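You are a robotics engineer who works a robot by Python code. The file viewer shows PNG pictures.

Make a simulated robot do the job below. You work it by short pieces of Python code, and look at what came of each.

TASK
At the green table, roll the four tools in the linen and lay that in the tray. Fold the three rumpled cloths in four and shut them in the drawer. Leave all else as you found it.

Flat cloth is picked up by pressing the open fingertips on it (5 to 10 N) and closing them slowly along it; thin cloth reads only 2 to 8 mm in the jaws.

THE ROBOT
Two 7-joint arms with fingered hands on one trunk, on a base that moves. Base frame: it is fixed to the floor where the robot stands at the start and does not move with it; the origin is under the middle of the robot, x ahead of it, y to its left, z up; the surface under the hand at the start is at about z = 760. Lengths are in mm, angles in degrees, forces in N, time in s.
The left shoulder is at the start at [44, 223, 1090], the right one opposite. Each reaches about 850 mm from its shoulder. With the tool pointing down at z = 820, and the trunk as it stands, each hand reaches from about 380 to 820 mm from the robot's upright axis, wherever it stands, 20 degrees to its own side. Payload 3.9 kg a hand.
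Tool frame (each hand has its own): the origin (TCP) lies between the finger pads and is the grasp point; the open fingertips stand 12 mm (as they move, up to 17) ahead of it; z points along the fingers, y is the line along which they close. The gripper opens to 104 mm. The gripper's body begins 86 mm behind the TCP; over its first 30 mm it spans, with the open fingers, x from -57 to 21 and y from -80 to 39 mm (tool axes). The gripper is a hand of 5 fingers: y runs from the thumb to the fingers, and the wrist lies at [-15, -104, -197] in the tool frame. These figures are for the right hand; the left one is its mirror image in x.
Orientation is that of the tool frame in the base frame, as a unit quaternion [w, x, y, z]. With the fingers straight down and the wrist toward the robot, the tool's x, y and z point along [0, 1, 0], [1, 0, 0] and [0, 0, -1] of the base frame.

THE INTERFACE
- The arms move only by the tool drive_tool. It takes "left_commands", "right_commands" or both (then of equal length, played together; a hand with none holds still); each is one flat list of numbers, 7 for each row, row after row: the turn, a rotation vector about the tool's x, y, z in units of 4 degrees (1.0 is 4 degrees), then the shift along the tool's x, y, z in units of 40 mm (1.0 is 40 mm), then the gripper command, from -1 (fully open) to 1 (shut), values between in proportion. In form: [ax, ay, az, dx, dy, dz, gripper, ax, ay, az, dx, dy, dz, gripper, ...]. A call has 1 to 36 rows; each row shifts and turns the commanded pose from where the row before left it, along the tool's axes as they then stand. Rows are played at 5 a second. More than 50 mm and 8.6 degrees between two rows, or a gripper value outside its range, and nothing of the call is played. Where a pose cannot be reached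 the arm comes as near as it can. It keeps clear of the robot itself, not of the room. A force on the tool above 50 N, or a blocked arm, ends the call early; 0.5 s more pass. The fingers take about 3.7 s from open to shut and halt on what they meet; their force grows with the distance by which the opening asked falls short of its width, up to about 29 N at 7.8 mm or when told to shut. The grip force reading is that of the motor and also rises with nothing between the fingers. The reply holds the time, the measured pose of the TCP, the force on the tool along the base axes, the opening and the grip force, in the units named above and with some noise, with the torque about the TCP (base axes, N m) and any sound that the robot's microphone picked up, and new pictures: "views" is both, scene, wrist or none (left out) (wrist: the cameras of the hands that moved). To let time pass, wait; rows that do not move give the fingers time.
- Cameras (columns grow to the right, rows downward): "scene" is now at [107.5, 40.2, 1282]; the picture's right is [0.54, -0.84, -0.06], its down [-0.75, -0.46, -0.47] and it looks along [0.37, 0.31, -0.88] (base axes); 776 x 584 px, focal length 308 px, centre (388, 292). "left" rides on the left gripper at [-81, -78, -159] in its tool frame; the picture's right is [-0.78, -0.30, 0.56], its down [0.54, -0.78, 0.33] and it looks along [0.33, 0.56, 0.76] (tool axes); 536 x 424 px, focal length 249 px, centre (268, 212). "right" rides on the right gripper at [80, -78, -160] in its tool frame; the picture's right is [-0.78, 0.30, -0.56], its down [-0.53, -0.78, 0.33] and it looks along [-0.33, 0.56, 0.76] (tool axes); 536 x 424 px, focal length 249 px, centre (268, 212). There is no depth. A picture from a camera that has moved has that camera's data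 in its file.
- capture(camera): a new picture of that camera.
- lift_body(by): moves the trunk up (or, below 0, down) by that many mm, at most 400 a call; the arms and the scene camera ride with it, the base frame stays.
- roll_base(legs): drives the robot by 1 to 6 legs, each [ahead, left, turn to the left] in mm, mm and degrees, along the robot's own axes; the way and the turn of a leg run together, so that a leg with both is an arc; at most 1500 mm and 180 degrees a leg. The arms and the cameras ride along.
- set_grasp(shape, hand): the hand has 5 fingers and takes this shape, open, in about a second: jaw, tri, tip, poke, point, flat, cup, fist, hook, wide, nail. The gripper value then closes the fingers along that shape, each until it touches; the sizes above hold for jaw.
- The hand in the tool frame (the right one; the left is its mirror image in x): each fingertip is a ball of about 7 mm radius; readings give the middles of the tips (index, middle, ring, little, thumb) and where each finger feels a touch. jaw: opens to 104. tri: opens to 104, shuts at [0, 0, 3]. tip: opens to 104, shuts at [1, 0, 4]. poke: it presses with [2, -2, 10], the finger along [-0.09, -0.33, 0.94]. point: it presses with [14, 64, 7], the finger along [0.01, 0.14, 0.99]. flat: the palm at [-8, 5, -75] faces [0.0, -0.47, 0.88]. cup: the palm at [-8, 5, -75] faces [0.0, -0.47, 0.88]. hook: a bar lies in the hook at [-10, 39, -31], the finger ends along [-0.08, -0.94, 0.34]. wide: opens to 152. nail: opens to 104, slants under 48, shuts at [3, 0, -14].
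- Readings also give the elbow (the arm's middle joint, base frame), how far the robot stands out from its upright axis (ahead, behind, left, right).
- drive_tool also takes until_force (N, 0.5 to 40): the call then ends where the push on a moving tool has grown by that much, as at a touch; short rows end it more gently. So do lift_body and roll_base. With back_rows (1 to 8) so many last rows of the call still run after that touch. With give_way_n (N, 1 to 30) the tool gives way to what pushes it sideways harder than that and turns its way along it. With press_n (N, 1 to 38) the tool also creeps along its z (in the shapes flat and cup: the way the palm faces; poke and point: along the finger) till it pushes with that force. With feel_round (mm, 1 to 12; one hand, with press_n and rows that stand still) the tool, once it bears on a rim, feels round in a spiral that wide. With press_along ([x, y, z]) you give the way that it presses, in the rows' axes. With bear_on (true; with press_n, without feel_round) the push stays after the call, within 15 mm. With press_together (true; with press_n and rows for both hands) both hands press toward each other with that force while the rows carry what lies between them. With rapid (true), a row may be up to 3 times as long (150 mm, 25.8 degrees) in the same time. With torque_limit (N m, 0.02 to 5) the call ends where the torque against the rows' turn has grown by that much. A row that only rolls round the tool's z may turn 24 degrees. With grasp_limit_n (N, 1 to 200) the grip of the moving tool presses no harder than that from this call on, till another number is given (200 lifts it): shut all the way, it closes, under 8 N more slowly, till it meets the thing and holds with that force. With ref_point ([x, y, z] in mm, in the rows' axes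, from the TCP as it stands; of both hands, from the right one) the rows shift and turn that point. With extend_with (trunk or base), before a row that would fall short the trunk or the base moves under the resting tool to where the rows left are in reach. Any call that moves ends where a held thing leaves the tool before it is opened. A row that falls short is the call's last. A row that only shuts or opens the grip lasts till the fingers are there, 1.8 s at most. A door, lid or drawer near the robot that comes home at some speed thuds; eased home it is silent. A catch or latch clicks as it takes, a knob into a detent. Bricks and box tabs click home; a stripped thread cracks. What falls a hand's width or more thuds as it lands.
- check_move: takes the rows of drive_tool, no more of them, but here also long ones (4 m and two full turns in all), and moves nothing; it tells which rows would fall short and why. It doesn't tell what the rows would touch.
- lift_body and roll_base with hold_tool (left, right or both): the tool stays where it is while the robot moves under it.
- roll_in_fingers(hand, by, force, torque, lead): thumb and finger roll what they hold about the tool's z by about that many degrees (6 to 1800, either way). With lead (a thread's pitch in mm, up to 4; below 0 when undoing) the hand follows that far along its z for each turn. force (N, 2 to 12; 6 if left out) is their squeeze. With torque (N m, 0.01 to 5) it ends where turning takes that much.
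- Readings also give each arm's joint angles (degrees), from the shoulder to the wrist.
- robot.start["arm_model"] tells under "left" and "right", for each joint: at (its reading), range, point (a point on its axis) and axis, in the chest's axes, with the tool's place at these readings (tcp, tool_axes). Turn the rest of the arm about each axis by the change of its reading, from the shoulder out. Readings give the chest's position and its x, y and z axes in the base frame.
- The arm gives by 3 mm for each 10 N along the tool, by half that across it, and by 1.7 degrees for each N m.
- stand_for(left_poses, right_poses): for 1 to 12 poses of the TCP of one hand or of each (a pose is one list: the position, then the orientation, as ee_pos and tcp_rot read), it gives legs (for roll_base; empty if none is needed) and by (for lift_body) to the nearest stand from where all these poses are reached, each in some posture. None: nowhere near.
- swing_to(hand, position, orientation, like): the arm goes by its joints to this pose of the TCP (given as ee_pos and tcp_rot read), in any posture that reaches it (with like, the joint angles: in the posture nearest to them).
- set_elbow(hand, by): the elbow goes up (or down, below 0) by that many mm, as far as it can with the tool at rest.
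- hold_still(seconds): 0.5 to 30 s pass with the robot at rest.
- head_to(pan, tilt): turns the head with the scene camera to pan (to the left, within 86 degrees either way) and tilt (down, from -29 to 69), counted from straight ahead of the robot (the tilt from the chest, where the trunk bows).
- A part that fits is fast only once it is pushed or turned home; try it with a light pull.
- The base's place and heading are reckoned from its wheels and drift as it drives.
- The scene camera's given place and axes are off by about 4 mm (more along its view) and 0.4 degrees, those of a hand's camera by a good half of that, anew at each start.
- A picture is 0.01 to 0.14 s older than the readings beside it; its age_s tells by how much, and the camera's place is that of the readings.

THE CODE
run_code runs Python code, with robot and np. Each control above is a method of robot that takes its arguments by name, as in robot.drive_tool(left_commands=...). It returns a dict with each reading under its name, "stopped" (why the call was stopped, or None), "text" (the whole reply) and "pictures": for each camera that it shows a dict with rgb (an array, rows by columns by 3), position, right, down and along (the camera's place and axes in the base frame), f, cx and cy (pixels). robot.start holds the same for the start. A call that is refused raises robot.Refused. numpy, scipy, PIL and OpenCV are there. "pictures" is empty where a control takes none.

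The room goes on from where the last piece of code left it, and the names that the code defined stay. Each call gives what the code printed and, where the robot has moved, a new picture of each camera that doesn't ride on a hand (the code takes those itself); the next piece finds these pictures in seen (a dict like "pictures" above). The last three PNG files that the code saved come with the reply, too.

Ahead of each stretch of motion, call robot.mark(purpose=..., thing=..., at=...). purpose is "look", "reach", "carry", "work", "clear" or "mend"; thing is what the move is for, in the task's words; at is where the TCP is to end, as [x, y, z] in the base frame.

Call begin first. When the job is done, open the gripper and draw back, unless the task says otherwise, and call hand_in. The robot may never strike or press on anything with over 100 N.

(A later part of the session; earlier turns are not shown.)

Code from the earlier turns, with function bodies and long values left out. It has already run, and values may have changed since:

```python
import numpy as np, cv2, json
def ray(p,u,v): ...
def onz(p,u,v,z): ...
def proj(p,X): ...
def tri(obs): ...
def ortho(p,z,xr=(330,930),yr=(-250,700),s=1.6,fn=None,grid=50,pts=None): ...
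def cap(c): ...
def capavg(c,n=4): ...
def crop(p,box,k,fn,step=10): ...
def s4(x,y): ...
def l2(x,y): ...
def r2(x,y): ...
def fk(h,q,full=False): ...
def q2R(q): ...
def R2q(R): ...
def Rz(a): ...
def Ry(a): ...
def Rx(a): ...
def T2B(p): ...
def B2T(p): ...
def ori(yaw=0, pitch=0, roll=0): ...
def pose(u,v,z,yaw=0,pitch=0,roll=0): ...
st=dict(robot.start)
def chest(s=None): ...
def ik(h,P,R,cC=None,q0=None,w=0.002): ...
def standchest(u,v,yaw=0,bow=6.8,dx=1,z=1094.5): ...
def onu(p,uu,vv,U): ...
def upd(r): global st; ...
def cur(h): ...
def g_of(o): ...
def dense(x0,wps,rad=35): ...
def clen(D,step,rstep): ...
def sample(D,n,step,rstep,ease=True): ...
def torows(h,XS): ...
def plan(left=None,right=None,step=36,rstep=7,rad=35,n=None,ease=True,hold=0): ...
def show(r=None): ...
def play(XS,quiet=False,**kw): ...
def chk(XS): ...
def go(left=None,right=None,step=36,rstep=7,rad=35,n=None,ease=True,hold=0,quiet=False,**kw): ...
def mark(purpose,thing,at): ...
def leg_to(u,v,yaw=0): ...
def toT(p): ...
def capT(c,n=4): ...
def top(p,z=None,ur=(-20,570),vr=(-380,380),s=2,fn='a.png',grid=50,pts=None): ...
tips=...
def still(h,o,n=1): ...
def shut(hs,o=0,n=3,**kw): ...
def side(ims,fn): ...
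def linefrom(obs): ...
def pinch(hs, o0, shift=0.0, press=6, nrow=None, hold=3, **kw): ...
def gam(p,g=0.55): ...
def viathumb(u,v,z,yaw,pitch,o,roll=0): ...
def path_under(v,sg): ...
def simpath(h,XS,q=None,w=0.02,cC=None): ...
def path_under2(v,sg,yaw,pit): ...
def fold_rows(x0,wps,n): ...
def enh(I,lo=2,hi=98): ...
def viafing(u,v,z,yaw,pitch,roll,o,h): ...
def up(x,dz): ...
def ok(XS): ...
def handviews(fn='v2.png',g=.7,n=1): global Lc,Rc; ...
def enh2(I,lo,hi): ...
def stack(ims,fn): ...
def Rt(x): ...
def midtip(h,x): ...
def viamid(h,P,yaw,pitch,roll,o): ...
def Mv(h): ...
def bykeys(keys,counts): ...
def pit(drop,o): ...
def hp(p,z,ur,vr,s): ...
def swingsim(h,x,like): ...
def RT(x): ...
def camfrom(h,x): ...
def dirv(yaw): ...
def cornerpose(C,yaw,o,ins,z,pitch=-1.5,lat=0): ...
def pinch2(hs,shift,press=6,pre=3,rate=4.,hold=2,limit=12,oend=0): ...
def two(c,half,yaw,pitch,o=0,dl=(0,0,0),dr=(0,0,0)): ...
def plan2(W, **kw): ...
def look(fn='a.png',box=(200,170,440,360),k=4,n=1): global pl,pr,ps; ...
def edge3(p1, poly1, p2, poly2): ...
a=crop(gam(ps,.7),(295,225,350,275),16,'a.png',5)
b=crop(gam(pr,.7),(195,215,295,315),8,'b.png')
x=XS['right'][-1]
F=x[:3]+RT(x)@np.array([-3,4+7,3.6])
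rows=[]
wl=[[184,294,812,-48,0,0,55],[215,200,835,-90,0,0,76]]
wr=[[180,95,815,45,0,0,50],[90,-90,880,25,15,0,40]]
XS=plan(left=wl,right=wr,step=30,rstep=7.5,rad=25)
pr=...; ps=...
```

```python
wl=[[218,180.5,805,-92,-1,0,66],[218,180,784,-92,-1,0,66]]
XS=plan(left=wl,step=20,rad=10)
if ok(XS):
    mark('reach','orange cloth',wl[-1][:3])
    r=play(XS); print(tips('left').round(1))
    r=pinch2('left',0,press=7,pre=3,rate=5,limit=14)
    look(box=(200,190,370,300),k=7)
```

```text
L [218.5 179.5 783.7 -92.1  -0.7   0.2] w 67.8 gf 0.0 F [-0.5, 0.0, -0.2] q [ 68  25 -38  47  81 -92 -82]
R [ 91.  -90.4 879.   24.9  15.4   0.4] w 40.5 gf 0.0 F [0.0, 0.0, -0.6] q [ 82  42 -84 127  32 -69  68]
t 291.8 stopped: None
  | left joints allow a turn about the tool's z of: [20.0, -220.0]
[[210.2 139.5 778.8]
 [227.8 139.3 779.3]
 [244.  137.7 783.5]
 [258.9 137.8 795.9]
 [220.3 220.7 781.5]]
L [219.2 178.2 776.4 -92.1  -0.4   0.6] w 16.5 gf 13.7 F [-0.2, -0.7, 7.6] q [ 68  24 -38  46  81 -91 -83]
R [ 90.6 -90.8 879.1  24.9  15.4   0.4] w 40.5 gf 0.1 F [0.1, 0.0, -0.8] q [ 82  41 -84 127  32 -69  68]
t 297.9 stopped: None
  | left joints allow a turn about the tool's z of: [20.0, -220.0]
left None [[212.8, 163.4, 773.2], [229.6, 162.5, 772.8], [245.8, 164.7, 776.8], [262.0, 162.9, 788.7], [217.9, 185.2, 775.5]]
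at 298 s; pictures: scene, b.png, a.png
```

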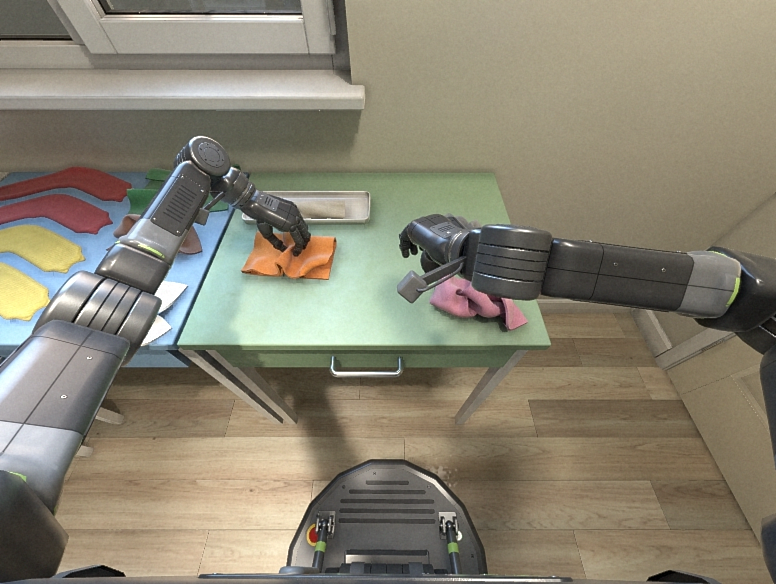

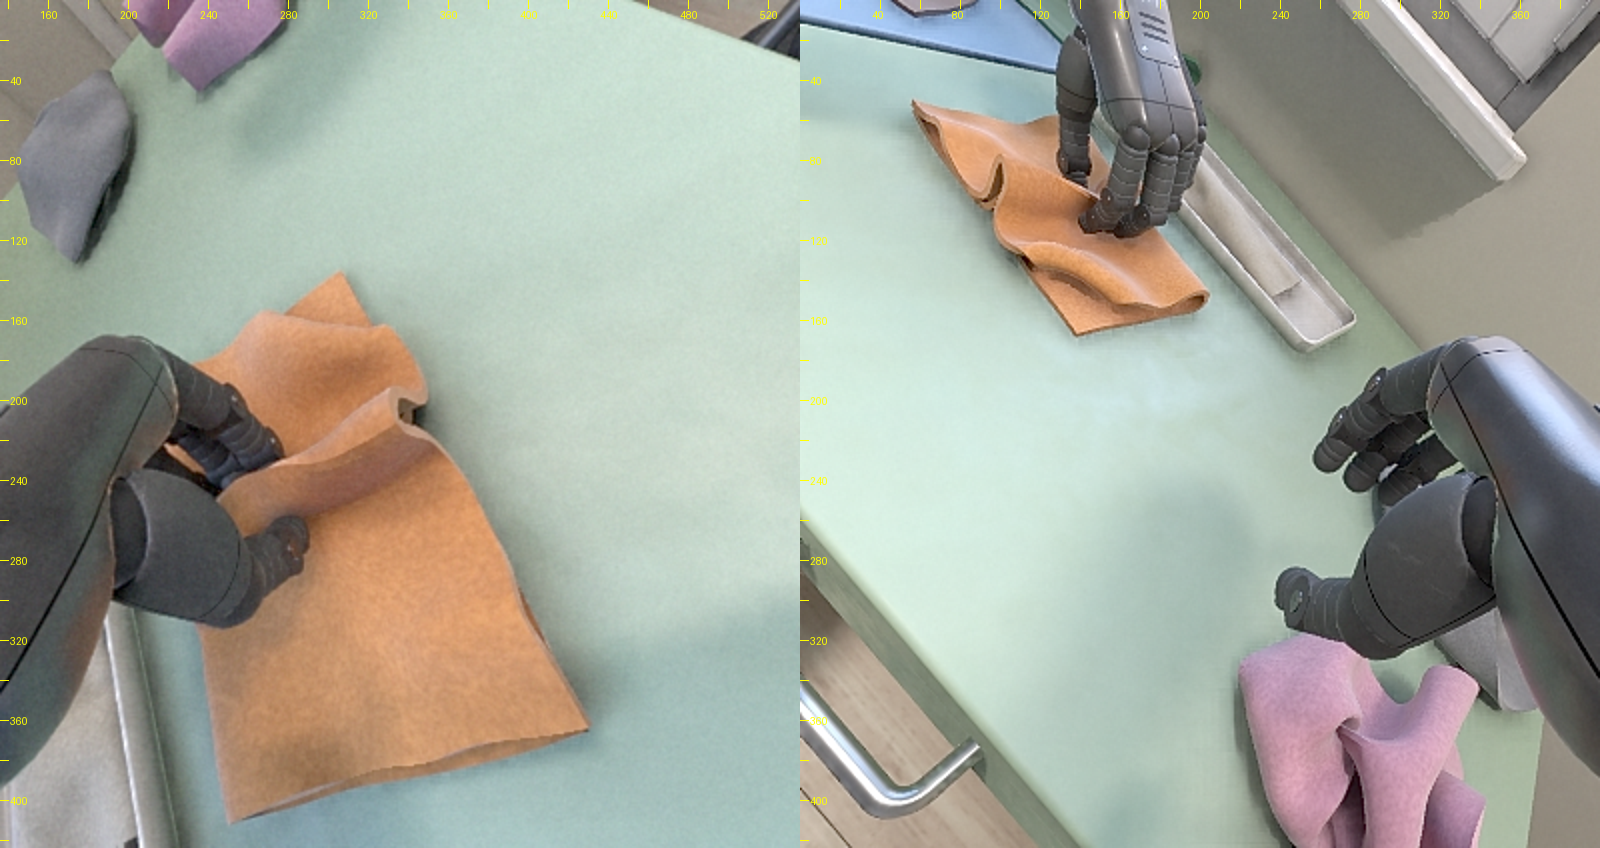

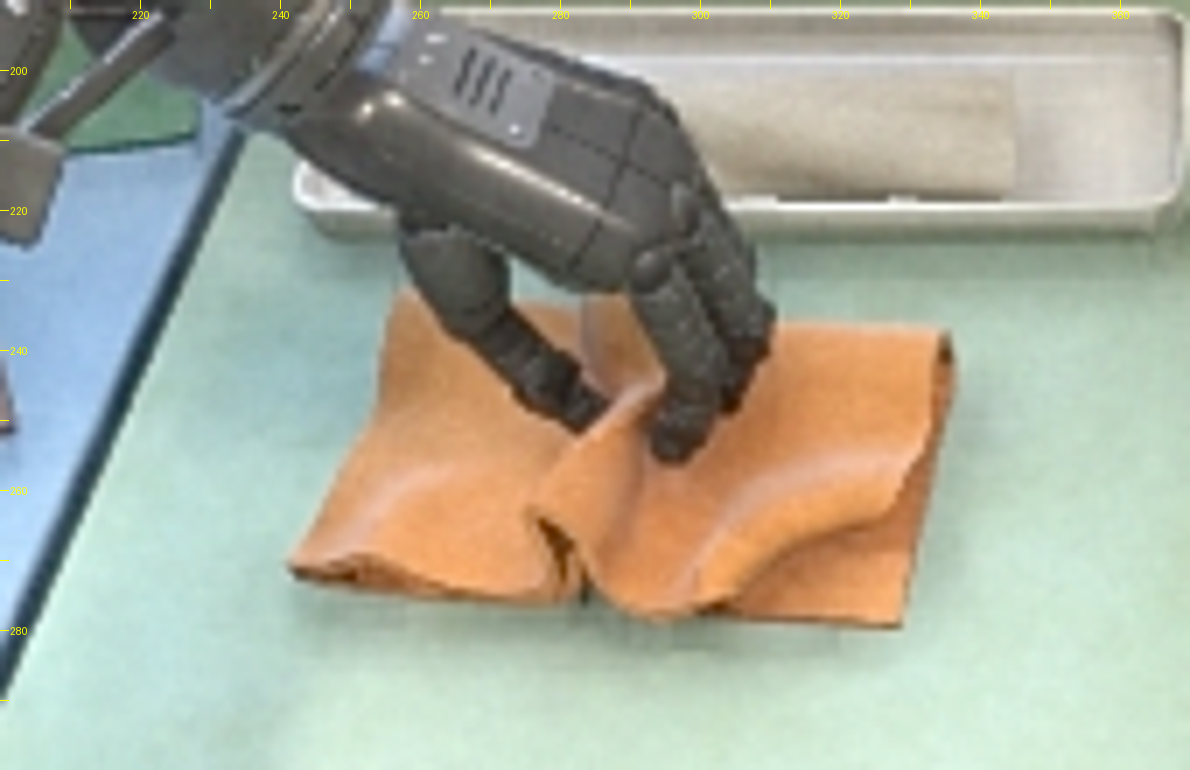

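```python
wl=[[219,178,860,-92,0,0,0],[200,170,905,-90,0,0,0]]
XS=plan(left=wl,step=18,rad=20)
if ok(XS):
    mark('work','orange cloth',wl[-1][:3])
    r=play(XS)
    ps=capT('scene',2); pl=capT('left',1); pr=capT('right',1)
    a=crop(gam(ps,.8),(220,170,340,290),7,'a.png'); b=crop(gam(pr,.7),(60,0,220,160),6,'b.png'); side([a,b],'a.png'); crop(gam(pl,.7),(180,130,450,400),3,'b.png')
```

```text
L [200.4 171.3 901.8 -89.8  -0.4  -0.3] w 14.9 gf 14.0 F [-0.5, 0.1, -0.4] q [  74   28  -34   61   84 -102  -65]
R [ 91.  -90.4 879.   24.9  15.4   0.4] w 40.5 gf 0.2 F [-0.3, 0.3, -0.6] q [ 82  42 -84 127  32 -69  68]
t 300.4 stopped: None
  | left joints allow a turn about the tool's z of: [40.0, -230.0]
at 302 s; pictures: scene, a.png, b.png
```

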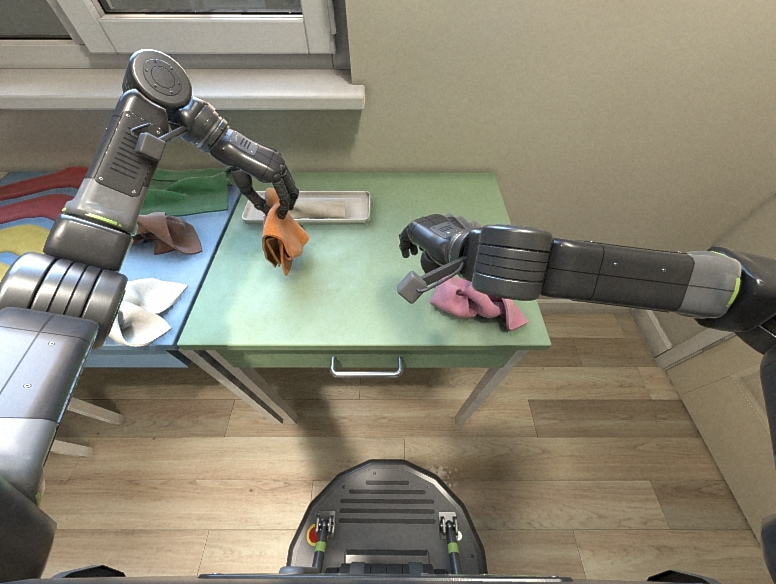

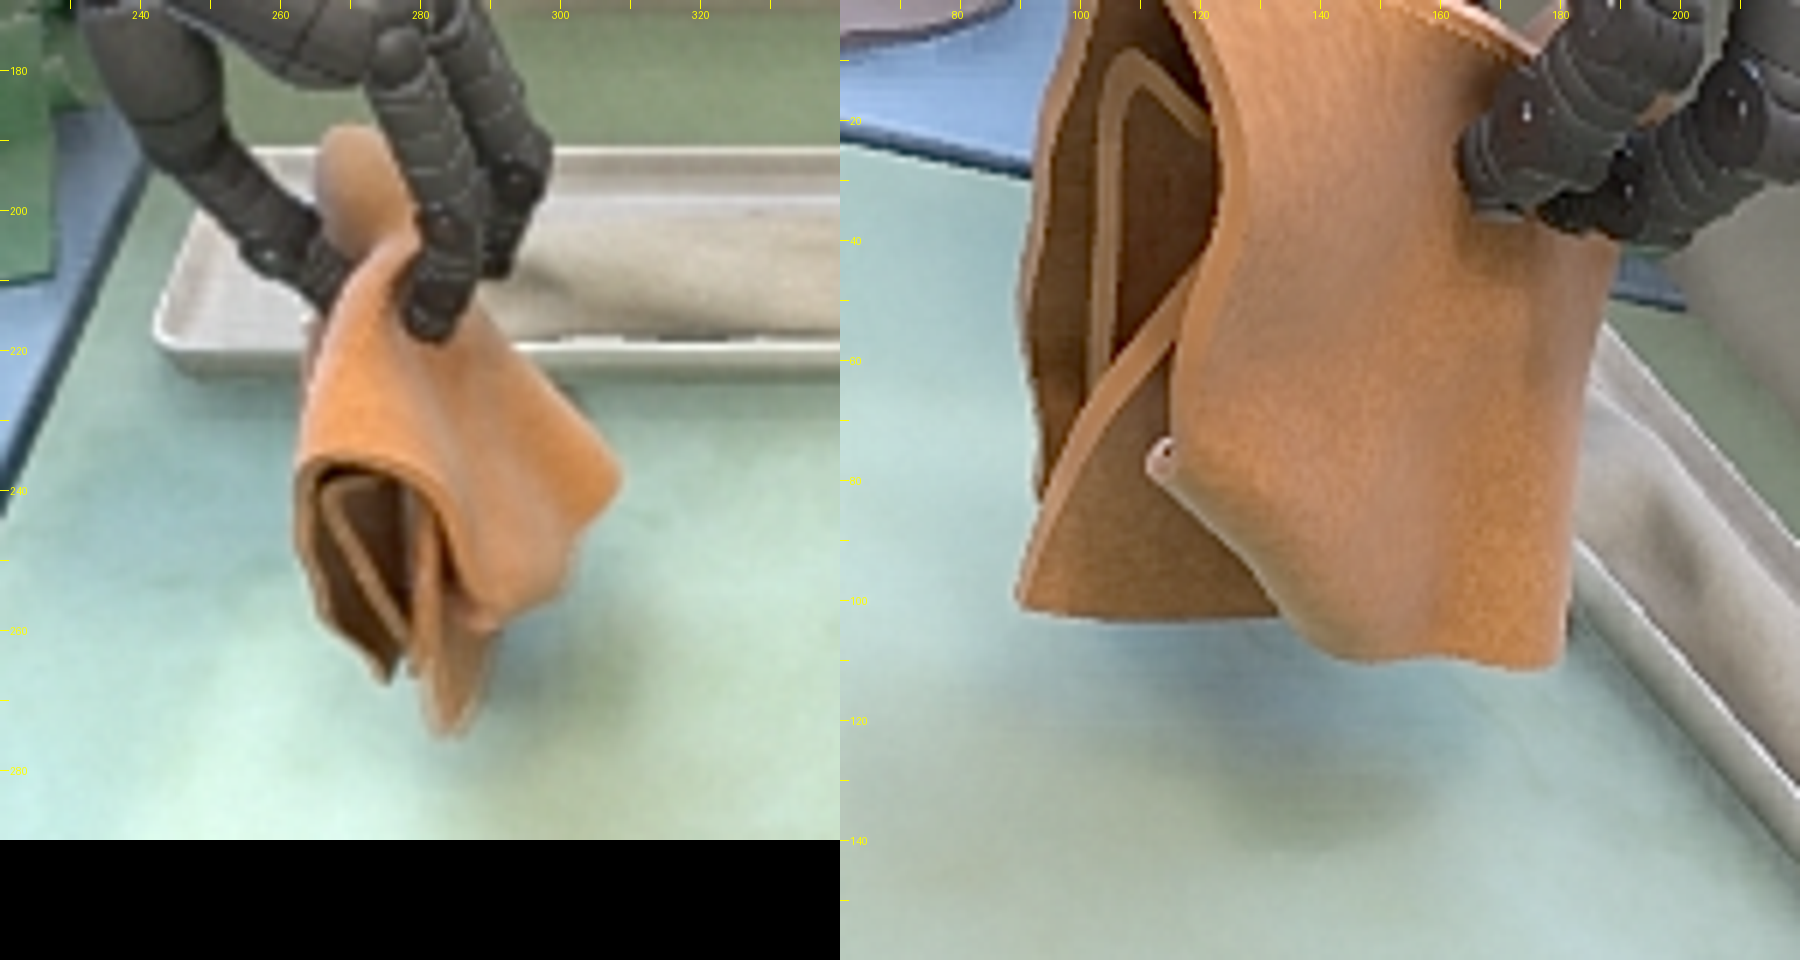

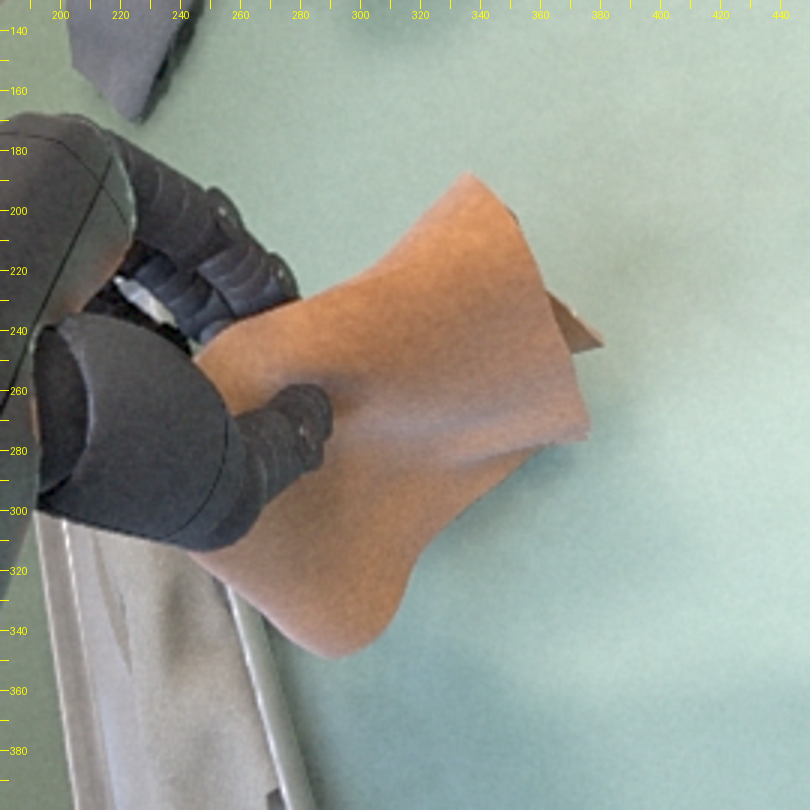

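```python
ps=capT('scene',8); pr=capT('right',6); pl=capT('left',3)
a=crop(gam(ps,.6),(255,220,320,285),14,'a.png',5); b=crop(gam(pr,.6),(80,0,200,125),8,'b.png'); side([a,b],'a.png')
print(pr['position'].round(),ps['position'].round(),pl['position'].round())
```

```text
[ -49.  -67. 1012.] [-254.  -43. 1290.] [ 120.  249. 1062.]
at 302 s; pictures: b.png, a.png
```

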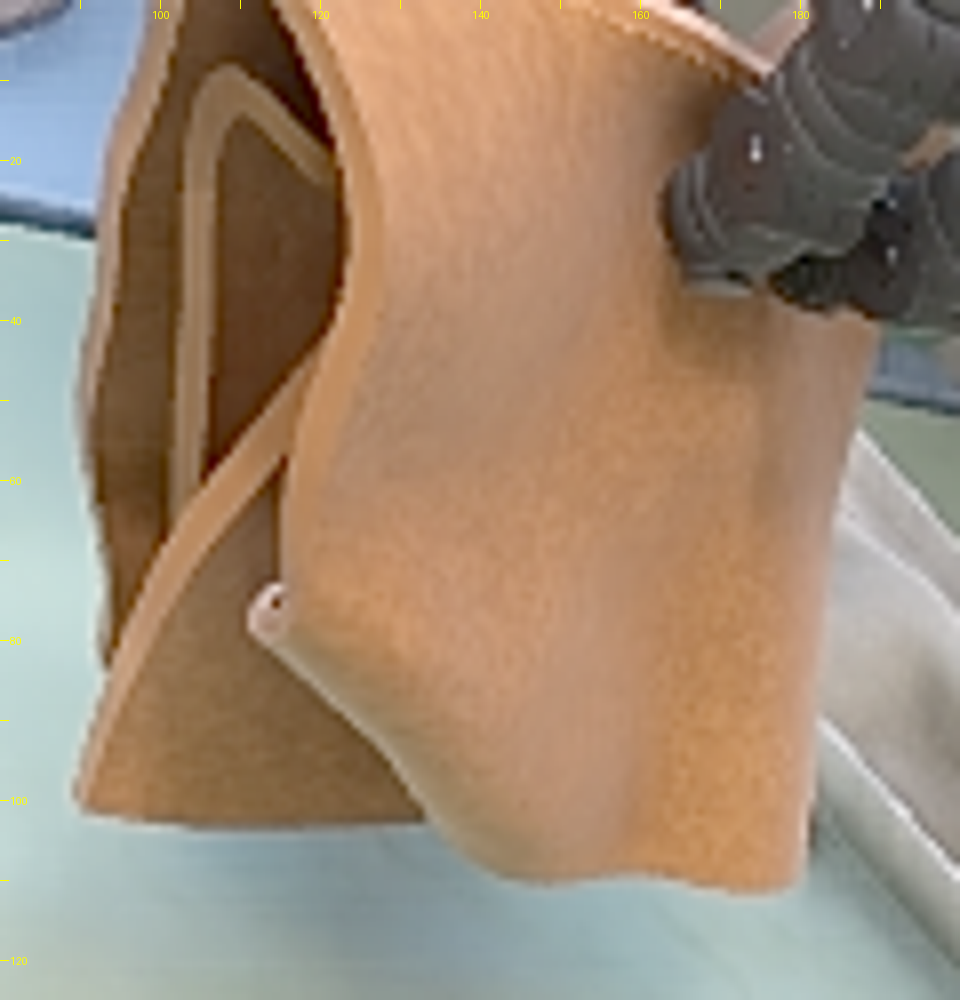

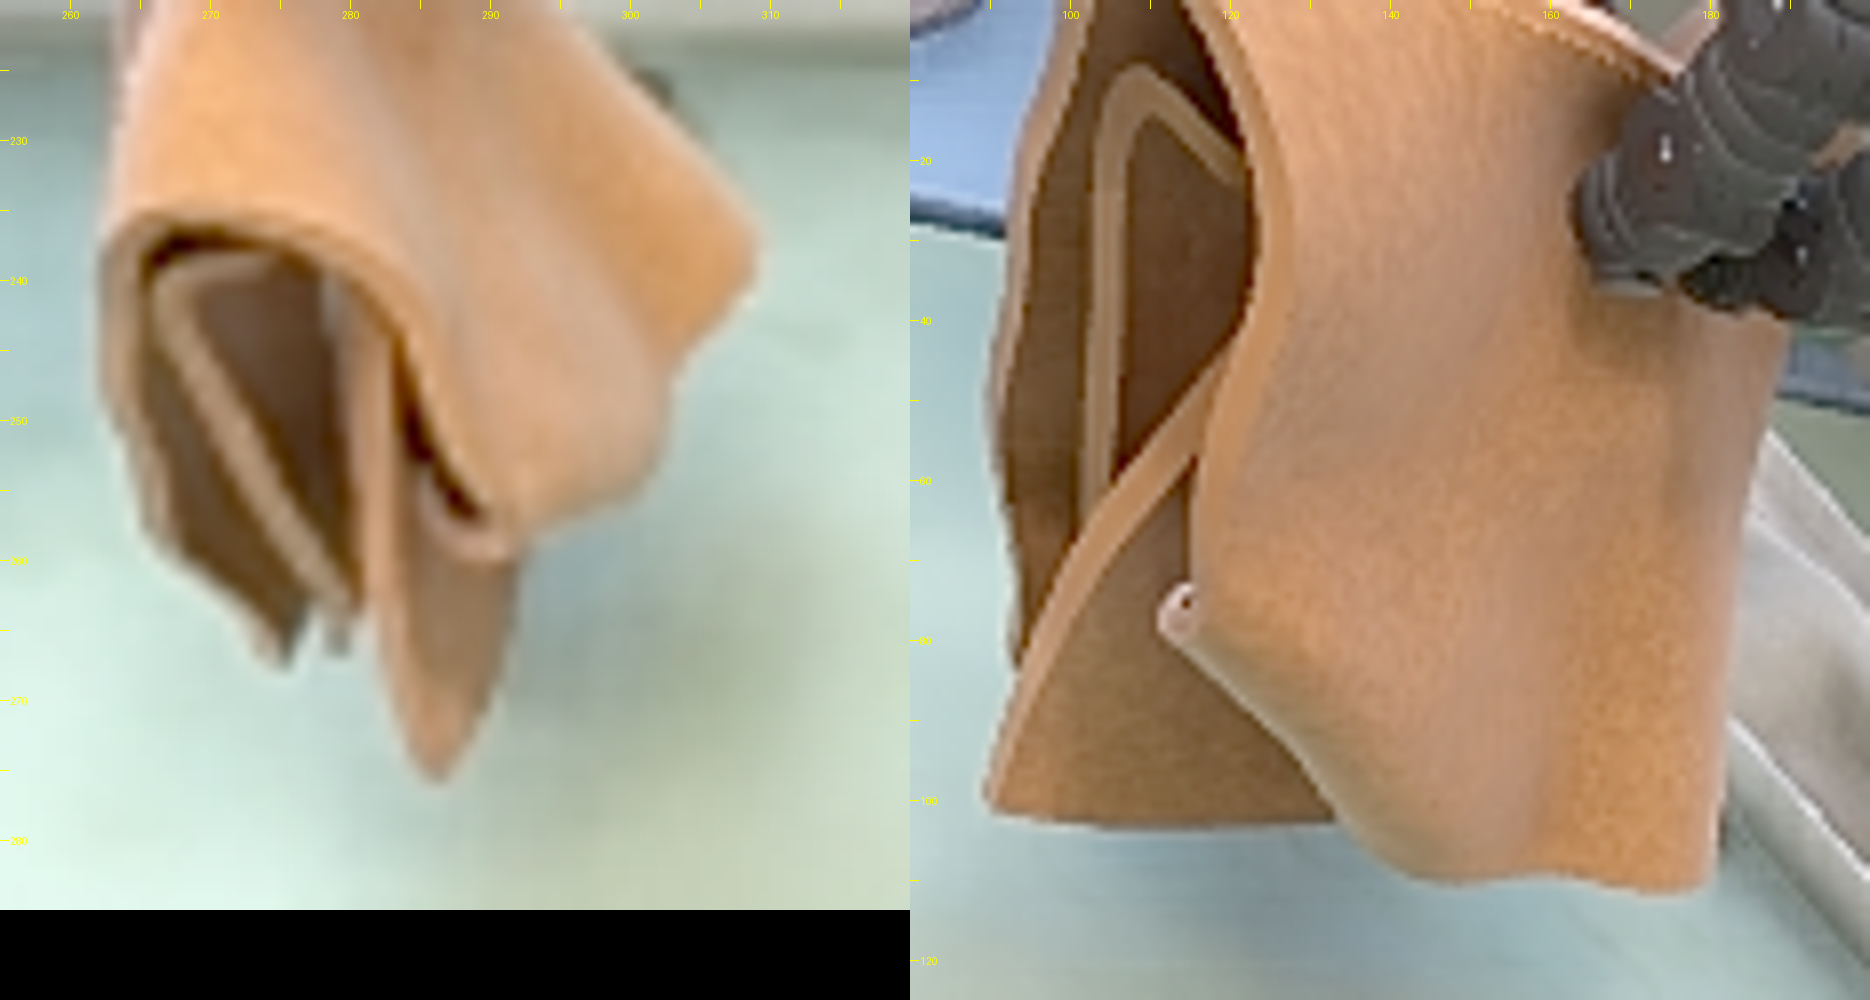

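```python
for name,obs in dict(inner=[(pr,89.5,100.5),(ps,286.3,275.5)],inner2=[(pr,89.5,100.5),(pl,381,245.5)],curl=[(pr,114,78),(ps,289.5,259.3)],curl2=[(pr,146,110),(ps,301,254.5)],spineR=[(pr,178,111),(ps,309,238)],top=[(pr,108,8),(ps,267,240)],louter=[(pl,376,276),(ps,275,267.3)],topouter=[(pl,336.5,187.5),(ps,281,239)]).items():
    X,e=tri(obs); print(name,X.round(1),e)
print(tips('left').round(1))
```

```text
inner [139.  167.4 786.9] [array([ 1.6, -0.8]), array([-0. ,  0.9])]
inner2 [134.7 167.2 786.6] [array([-2.2, -0.4]), array([-2.2, -0.1])]
curl [144.1 149.9 832.9] [array([ 1. , -0.3]), array([-0.1,  0.5])]
curl2 [196.6 145.9 789.5] [array([ 0.3, -0.1]), array([-0. ,  0.2])]
spineR [238.3 133.  797.8] [array([ 0.3, -0. ]), array([-0.1,  0.1])]
top [143.3 176.9 885.9] [array([ 1.7, -0.3]), array([-0.2,  0.8])]
louter [153.6 193.2 795.9] [array([-2.7, -1. ]), array([-1. ,  0.8])]
topouter [133.4 146.6 898.5] [array([-2.3, -0.5]), array([-0.6,  0.7])]
[[194.4 157.7 897.5]
 [212.  156.2 898.9]
 [226.9 160.4 900.5]
 [243.8 159.5 912.9]
 [198.8 178.3 901. ]]
at 302 s; pictures: none, as the robot has not moved
```

```python
def th(u,v,z,o=70,yaw=-65,roll=50): return viathumb(u,v,z,yaw,0,o,roll)
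wl=[[200.4,171.3,942,-89.8,0,0,0]]
wr=[th(120,70,875,70,-40,35),th(165,132,830)]
XS=plan(left=wl,right=wr,step=34,rstep=7.5,rad=30)
print(len(XS['right'])); 
for x,(q,e) in list(zip(XS['right'],simpath('right',XS['right'])))[::3]+[(XS['right'][-1],simpath('right',XS['right'])[-1])]: print(x.round(),q,e,(x[:3]+RT(x)@np.array([80,-78,-160])).round(),(x[:3]+RT(x)@np.array([-15,-104,-197])).round())
print(simpath('right',np.vstack([XS['right'],[th(165,190,830)]]))[-1]); print(ok(XS)); print(B2T(st['left_elbow']).round())
```

```text
16
[ 94. -84. 879.  21.  15.   2.  42.] [ 82  39 -83 126  32 -71  70] 0.0 [ -41.  -58. 1017.] [ -37. -159. 1043.]
[111. -46. 878.   3.  10.  12.  50.] [ 79  29 -79 118  32 -82  87] 0.0 [   2.   -7. 1035.] [ -21. -109. 1047.]
[129.  -8. 878. -15.   6.  22.  59.] [ 76  19 -76 111  27 -91 104] 0.0 [  40.   31. 1047.] [ -12.  -60. 1044.]
[146.  29. 877. -34.   1.  32.  67.] [ 73   9 -75 103  19 -98 122] 0.0 [  68.   62. 1054.] [  -9.   -7. 1034.]
[166.  67. 855. -52.   0.  42.  70.] [  68   -2  -78   90    6 -102  141] 0.0 [  80.   99. 1027.] [-11.  62. 990.]
[181.  93. 832. -65.   0.  50.  70.] [  65  -12  -81   74   -4 -103  154] 0.0 [ 84. 133. 996.] [ -8. 119. 947.]
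[181.  93. 832. -65.   0.  50.  70.] [  65  -12  -81   74   -4 -103  154] 0.0 [ 84. 133. 996.] [ -8. 119. 947.]
(array([ 73, -23, -90,  58,   8, -98, 162]), np.float64(1.5))
True
[-64. 324. 990.]
at 302 s; pictures: scene
```

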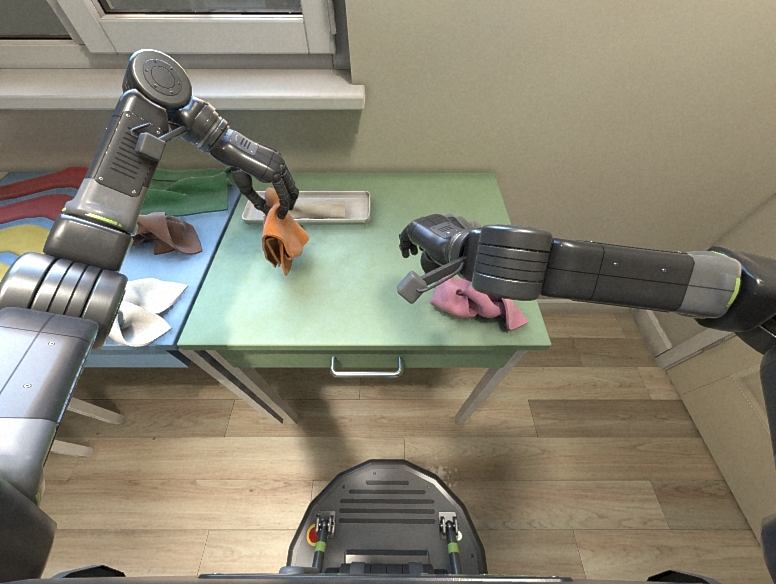

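```python
LT=np.array([160,80,945.]); ROT=30
def thl(a,b,c,o=70,roll=50,dy=0):
    P=LT+Rz(ROT)@np.array([a,b,c]); return viathumb(P[0],P[1],P[2],-65+ROT+dy,0,o,roll)
wl=[[190,160,940,-85,0,0,0],[*LT,-90+ROT,0,0,0]]
wr=[thl(-70,-95,-75,70,35,20),thl(-38,-48,-112)]
XS=plan(left=wl,right=wr,step=30,rstep=7.5,rad=30)
print(len(XS['right']),simpath('left',XS['left'])[-1]); 
for x,xl,(q,e) in list(zip(XS['right'],XS['left'],simpath('right',XS['right'])))[::2]: print(x.round(),q,e,'cam',(x[:3]+RT(x)@np.array([80,-78,-160])).round(),'lcam',(xl[:3]+RT(xl)@np.array([-81,-78,-159])).round())
x=np.array(thl(-35,19,-112)); print((x[:3]+RT(x)@np.array([80,-78,-160])).round(),simpath('right',np.vstack([XS['right'],[x]]))[-1])
```

```text
13 (array([ 68,  28, -34,  93,  71, -93, -15]), np.float64(0.0))
[ 98. -88. 879.  22.  14.   3.  42.] [ 82  40 -83 125  34 -69  69] 0.0 cam [ -37.  -64. 1018.] lcam [ 117.  245. 1068.]
[122. -77. 877.  12.  10.  11.  50.] [ 80  37 -80 118  38 -69  75] 0.0 cam [   6.  -55. 1033.] lcam [ 107.  234. 1088.]
[146. -67. 875.   2.   7.  20.  57.] [ 78  35 -77 112  39 -68  83] 0.0 cam [  47.  -51. 1043.] lcam [  92.  209. 1100.]
[170. -57. 873.  -8.   3.  29.  65.] [ 75  32 -73 107  37 -68  92] 0.0 cam [  84.  -52. 1048.] lcam [  79.  181. 1101.]
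[187. -43. 866. -18.   0.  37.  70.] [ 70  29 -71 105  30 -68 105] 0.0 cam [ 102.  -50. 1042.] lcam [  67.  152. 1102.]
[185. -19. 846. -29.   0.  46.  70.] [ 63  24 -71 106  12 -72 122] 0.0 cam [  89.  -32. 1015.] lcam [  56.  123. 1103.]
[185.  -7. 835. -35.   0.  50.  70.] [ 59  20 -71 104   3 -75 130] 0.0 cam [ 80. -20. 999.] lcam [  51.  107. 1104.]
[ 49.  39. 999.] (array([ 58,  11, -74, 103,  -2, -82, 132]), np.float64(0.0))
at 302 s; pictures: none, as the robot has not moved
```

```python
def look2():
    global ps,pl,pr
    ps=capT('scene',2); pr=capT('right',2); pl=capT('left',1)
    a=crop(gam(ps,.65),(270,190,410,320),7,'a.png'); b=crop(gam(pr,.6),(130,130,330,370),4,'b.png'); side([a,b],'a.png'); crop(gam(pl,.7),(200,100,500,400),3,'b.png')
if ok(XS):
    mark('mend','orange cloth',wr[-1][:3])
    r=play(XS); robot.hold_still(seconds=0.8); print(tips('right').round(1)); look2()
```

```text
L [159.8  80.3 944.7 -60.   -0.   -0.1] w 11.9 gf 14.0 F [-0.4, 0.2, -0.5] q [ 69  29 -35  93  72 -92 -14]
R [184.7  -6.4 834.5 -35.    0.2  50. ] w 69.9 gf 0.1 F [0.0, 0.6, -0.5] q [ 60  20 -72 105   3 -75 130]
t 305.1 stopped: None
  | left joints allow a turn about the tool's z of: [100.0, -200.0] | right joints allow a turn about the tool's z of: [100.0, -360.0]
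[[223.1 -24.3 837. ]
 [217.  -33.7 823.8]
 [210.5 -45.2 813.5]
 [199.2 -62.1 809.8]
 [150.7  20.1 832.3]]
at 307 s; pictures: scene, a.png, b.png
```

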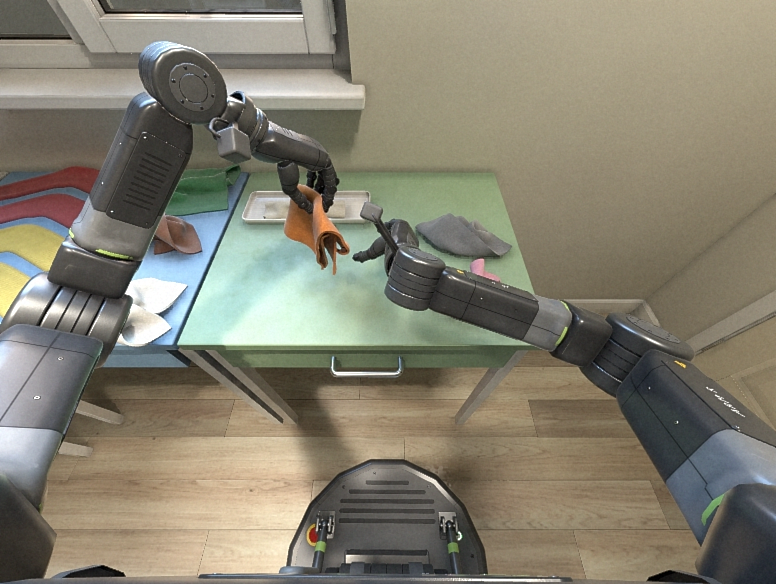

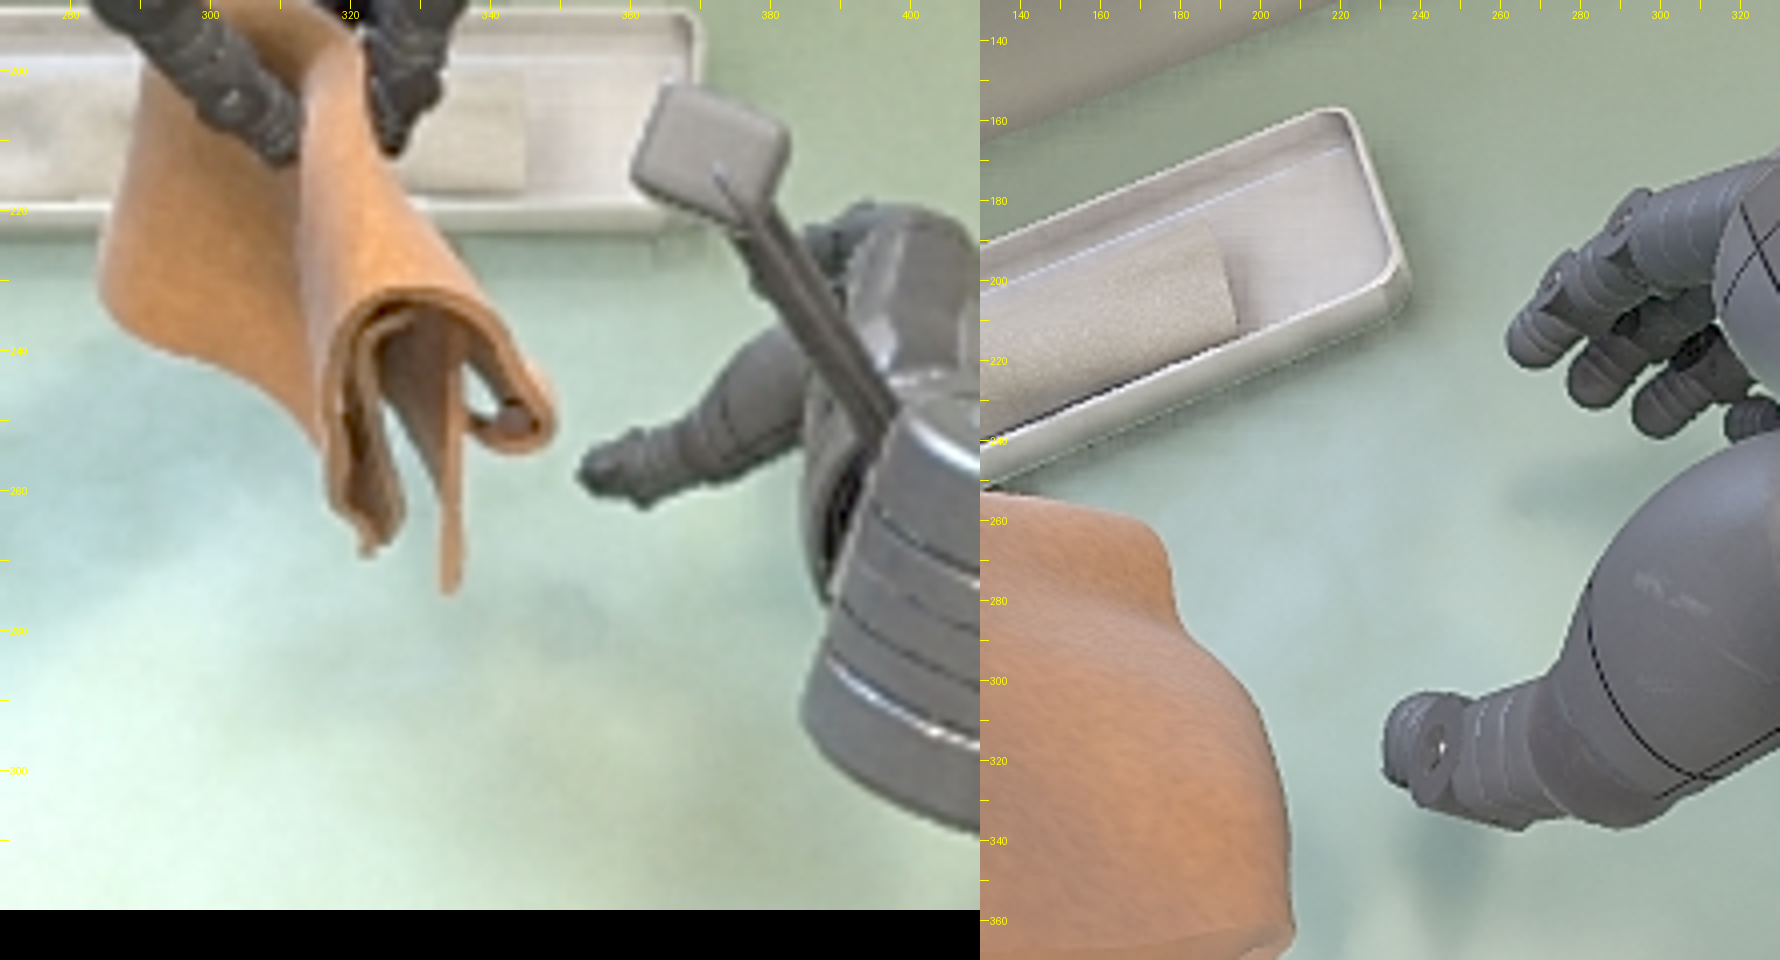

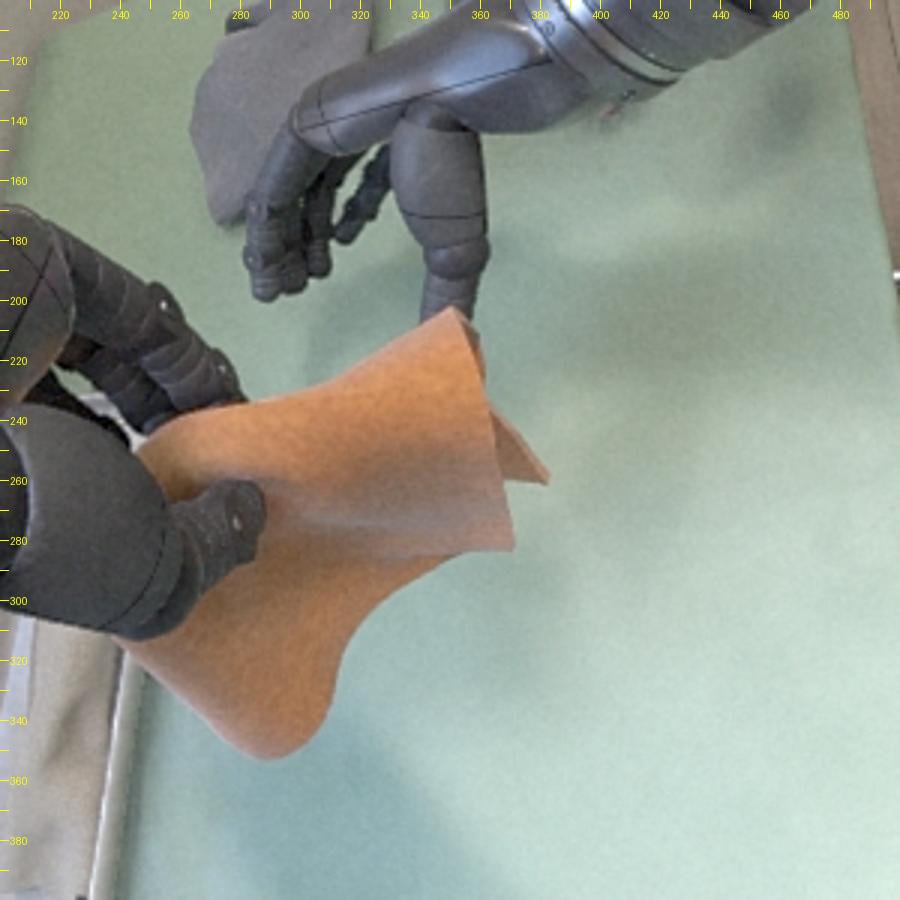

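```python
def loc(X): return (Rz(-ROT)@(X-LT)).round(0)
X,e=tri([(pl,383,261.5),(ps,334.3,274.5)]); print('inner corner',X.round(0),loc(X),e)
X2,e=tri([(pr,208.5,363),(ps,348.5,251)]); print('curl',X2.round(0),loc(X2),e)
c=loc(X)
wr=[thl(c[0]+15,-25,c[2]+12),thl(c[0]+15,28,c[2]+17)]
XS=plan(right=wr,step=14,rad=10)
if ok(XS):
    mark('mend','orange cloth',wr[-1][:3])
    r=play(XS); robot.hold_still(seconds=0.5); print(tips('right').round(1)); look2()
```

```text
inner corner [102.  59. 837.] [ -61.   11. -108.] [array([-1.6, -2.1]), array([-1.1,  0.7])]
curl [113.  25. 890.] [-68. -24. -55.] [array([-2.4, -0.2]), array([0.5, 0.3])]
L [159.9  80.5 944.7 -60.   -0.   -0.2] w 11.9 gf 13.9 F [-0.5, 0.3, -0.7] q [ 69  29 -35  93  72 -92 -14]
R [139.4  55.4 856.4 -35.    0.1  49.9] w 69.9 gf 0.0 F [-0.1, 0.4, -0.7] q [ 60  11 -74 107   0 -86 132]
t 308.6 stopped: None
  | right joints allow a turn about the tool's z of: [80.0, -360.0]
[[177.8  37.5 858.8]
 [171.7  28.  845.6]
 [165.3  16.5 835.4]
 [153.9  -0.4 831.8]
 [105.5  81.8 854.2]]
at 311 s; pictures: scene, a.png, b.png
```

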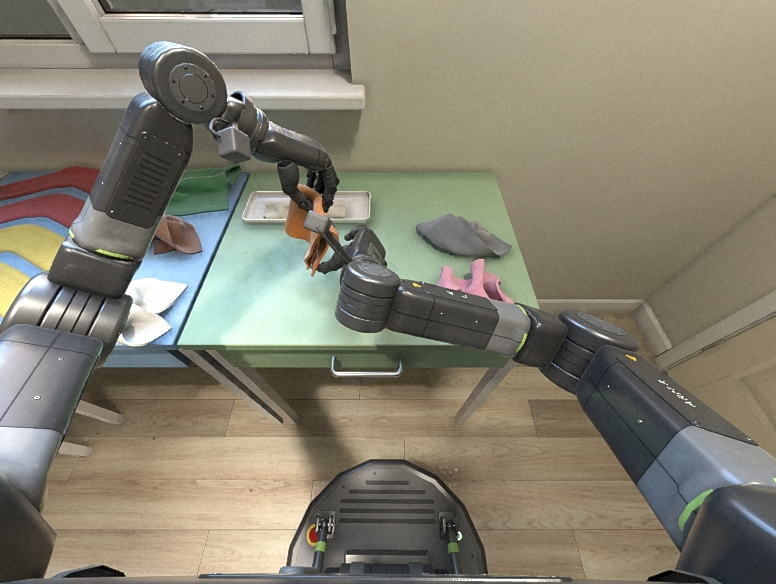

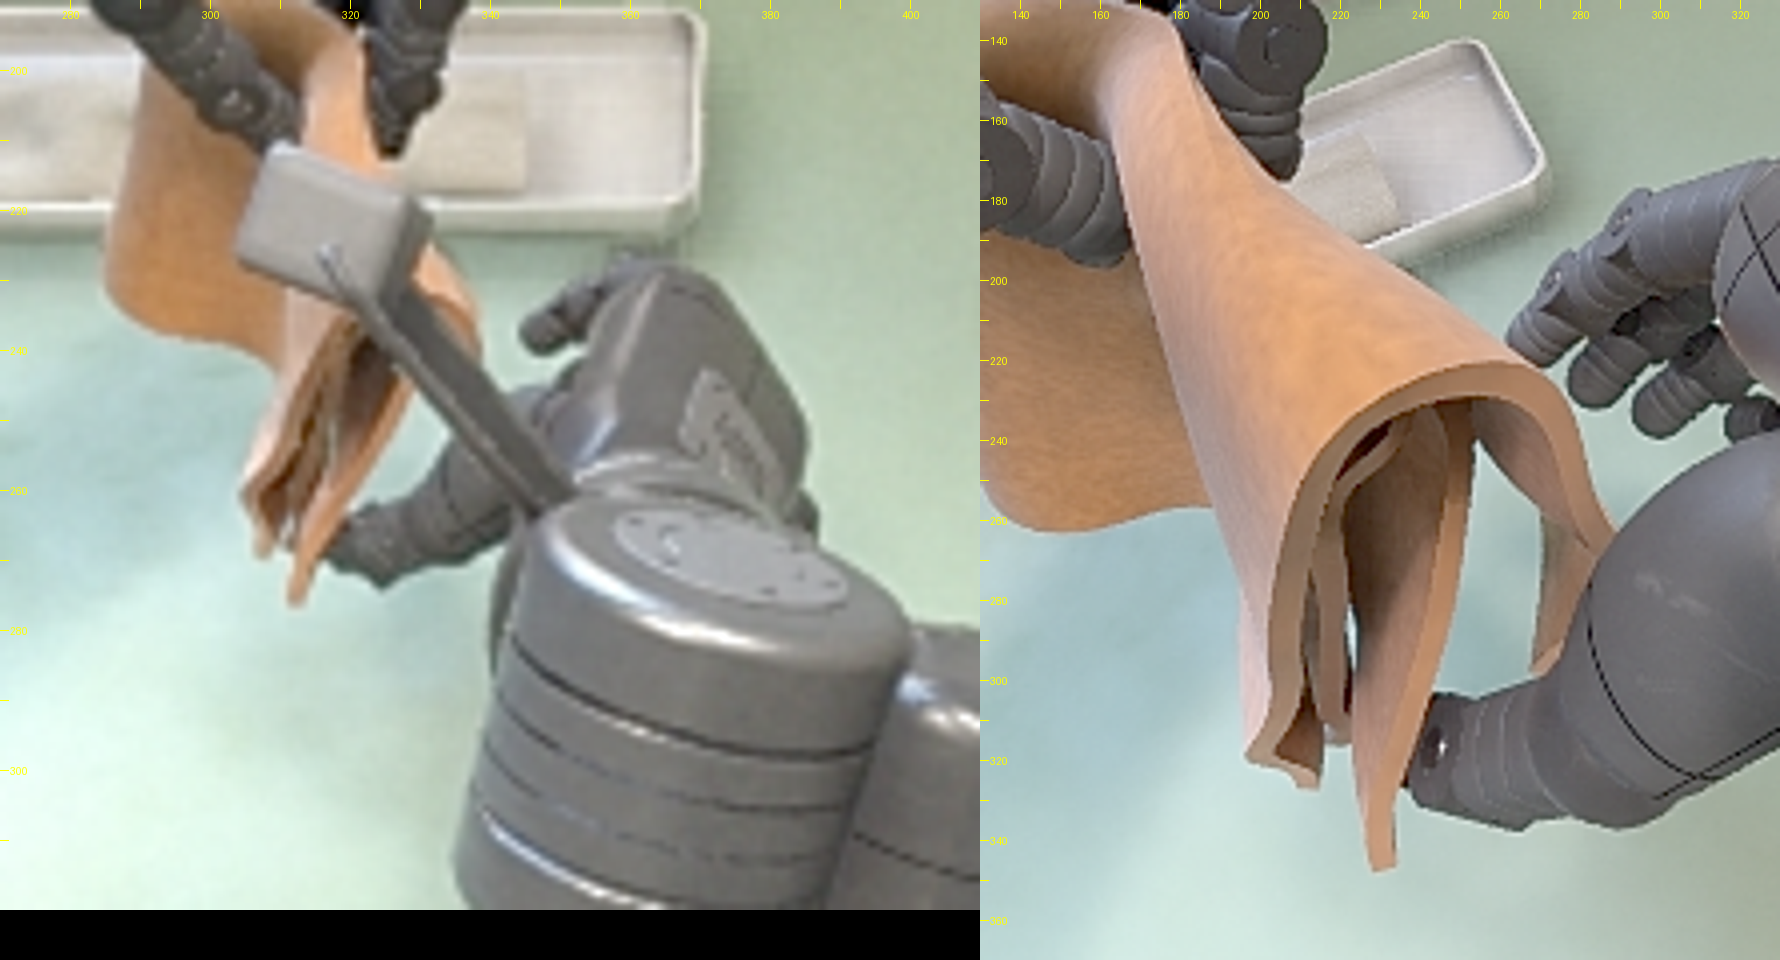

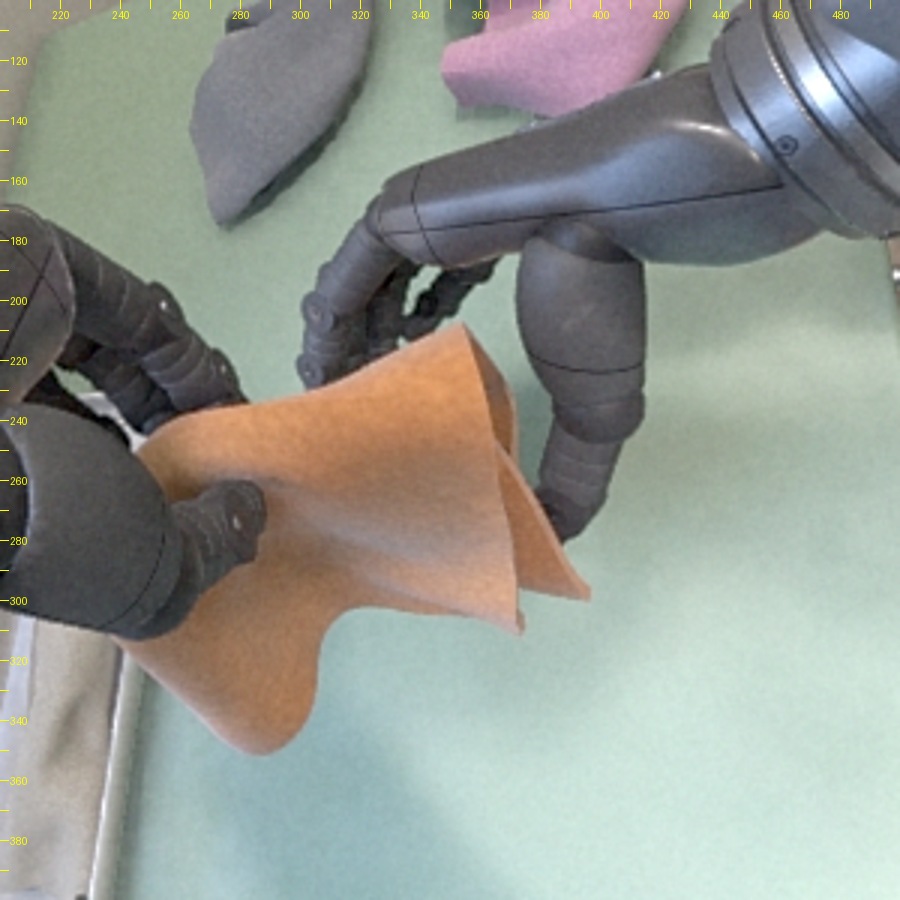

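```python
c=np.array([-61,11,-108.])
wr=[thl(c[0]+10,-12,c[2]+12),thl(c[0]-5,-60,c[2]+2),[70,-75,850,0,25,10,40]]
XS=plan(right=wr,step=30,rstep=7.5,rad=20)
print(len(XS['right']),simpath('right',XS['right'])[-1])
if ok(XS):
    mark('clear','orange cloth',wr[-1][:3])
    r=play(XS); 
    ps=capT('scene',3); pr=capT('right',2); pl=capT('left',1)
    a=crop(gam(ps,.65),(270,190,410,390),5,'a.png'); b=crop(gam(pr,.6),(0,0,330,424),2,'b.png',20); side([a,b],'a.png')
```

```text
13 (array([ 71,  33, -90, 132,   2, -91,  96]), np.float64(0.0))
L [159.8  79.9 944.8 -60.   -0.   -0.2] w 11.9 gf 14.0 F [-0.6, 0.1, -0.5] q [ 69  29 -35  93  72 -92 -14]
R [ 70.3 -75.8 849.5  -0.1  24.9   9.9] w 40.0 gf 0.2 F [-0.3, -0.1, -0.6] q [ 71  33 -90 132   2 -91  96]
t 313.9 stopped: None
  | right joints allow a turn about the tool's z of: [30.0, -100.0]
at 314 s; pictures: scene, b.png, a.png
```

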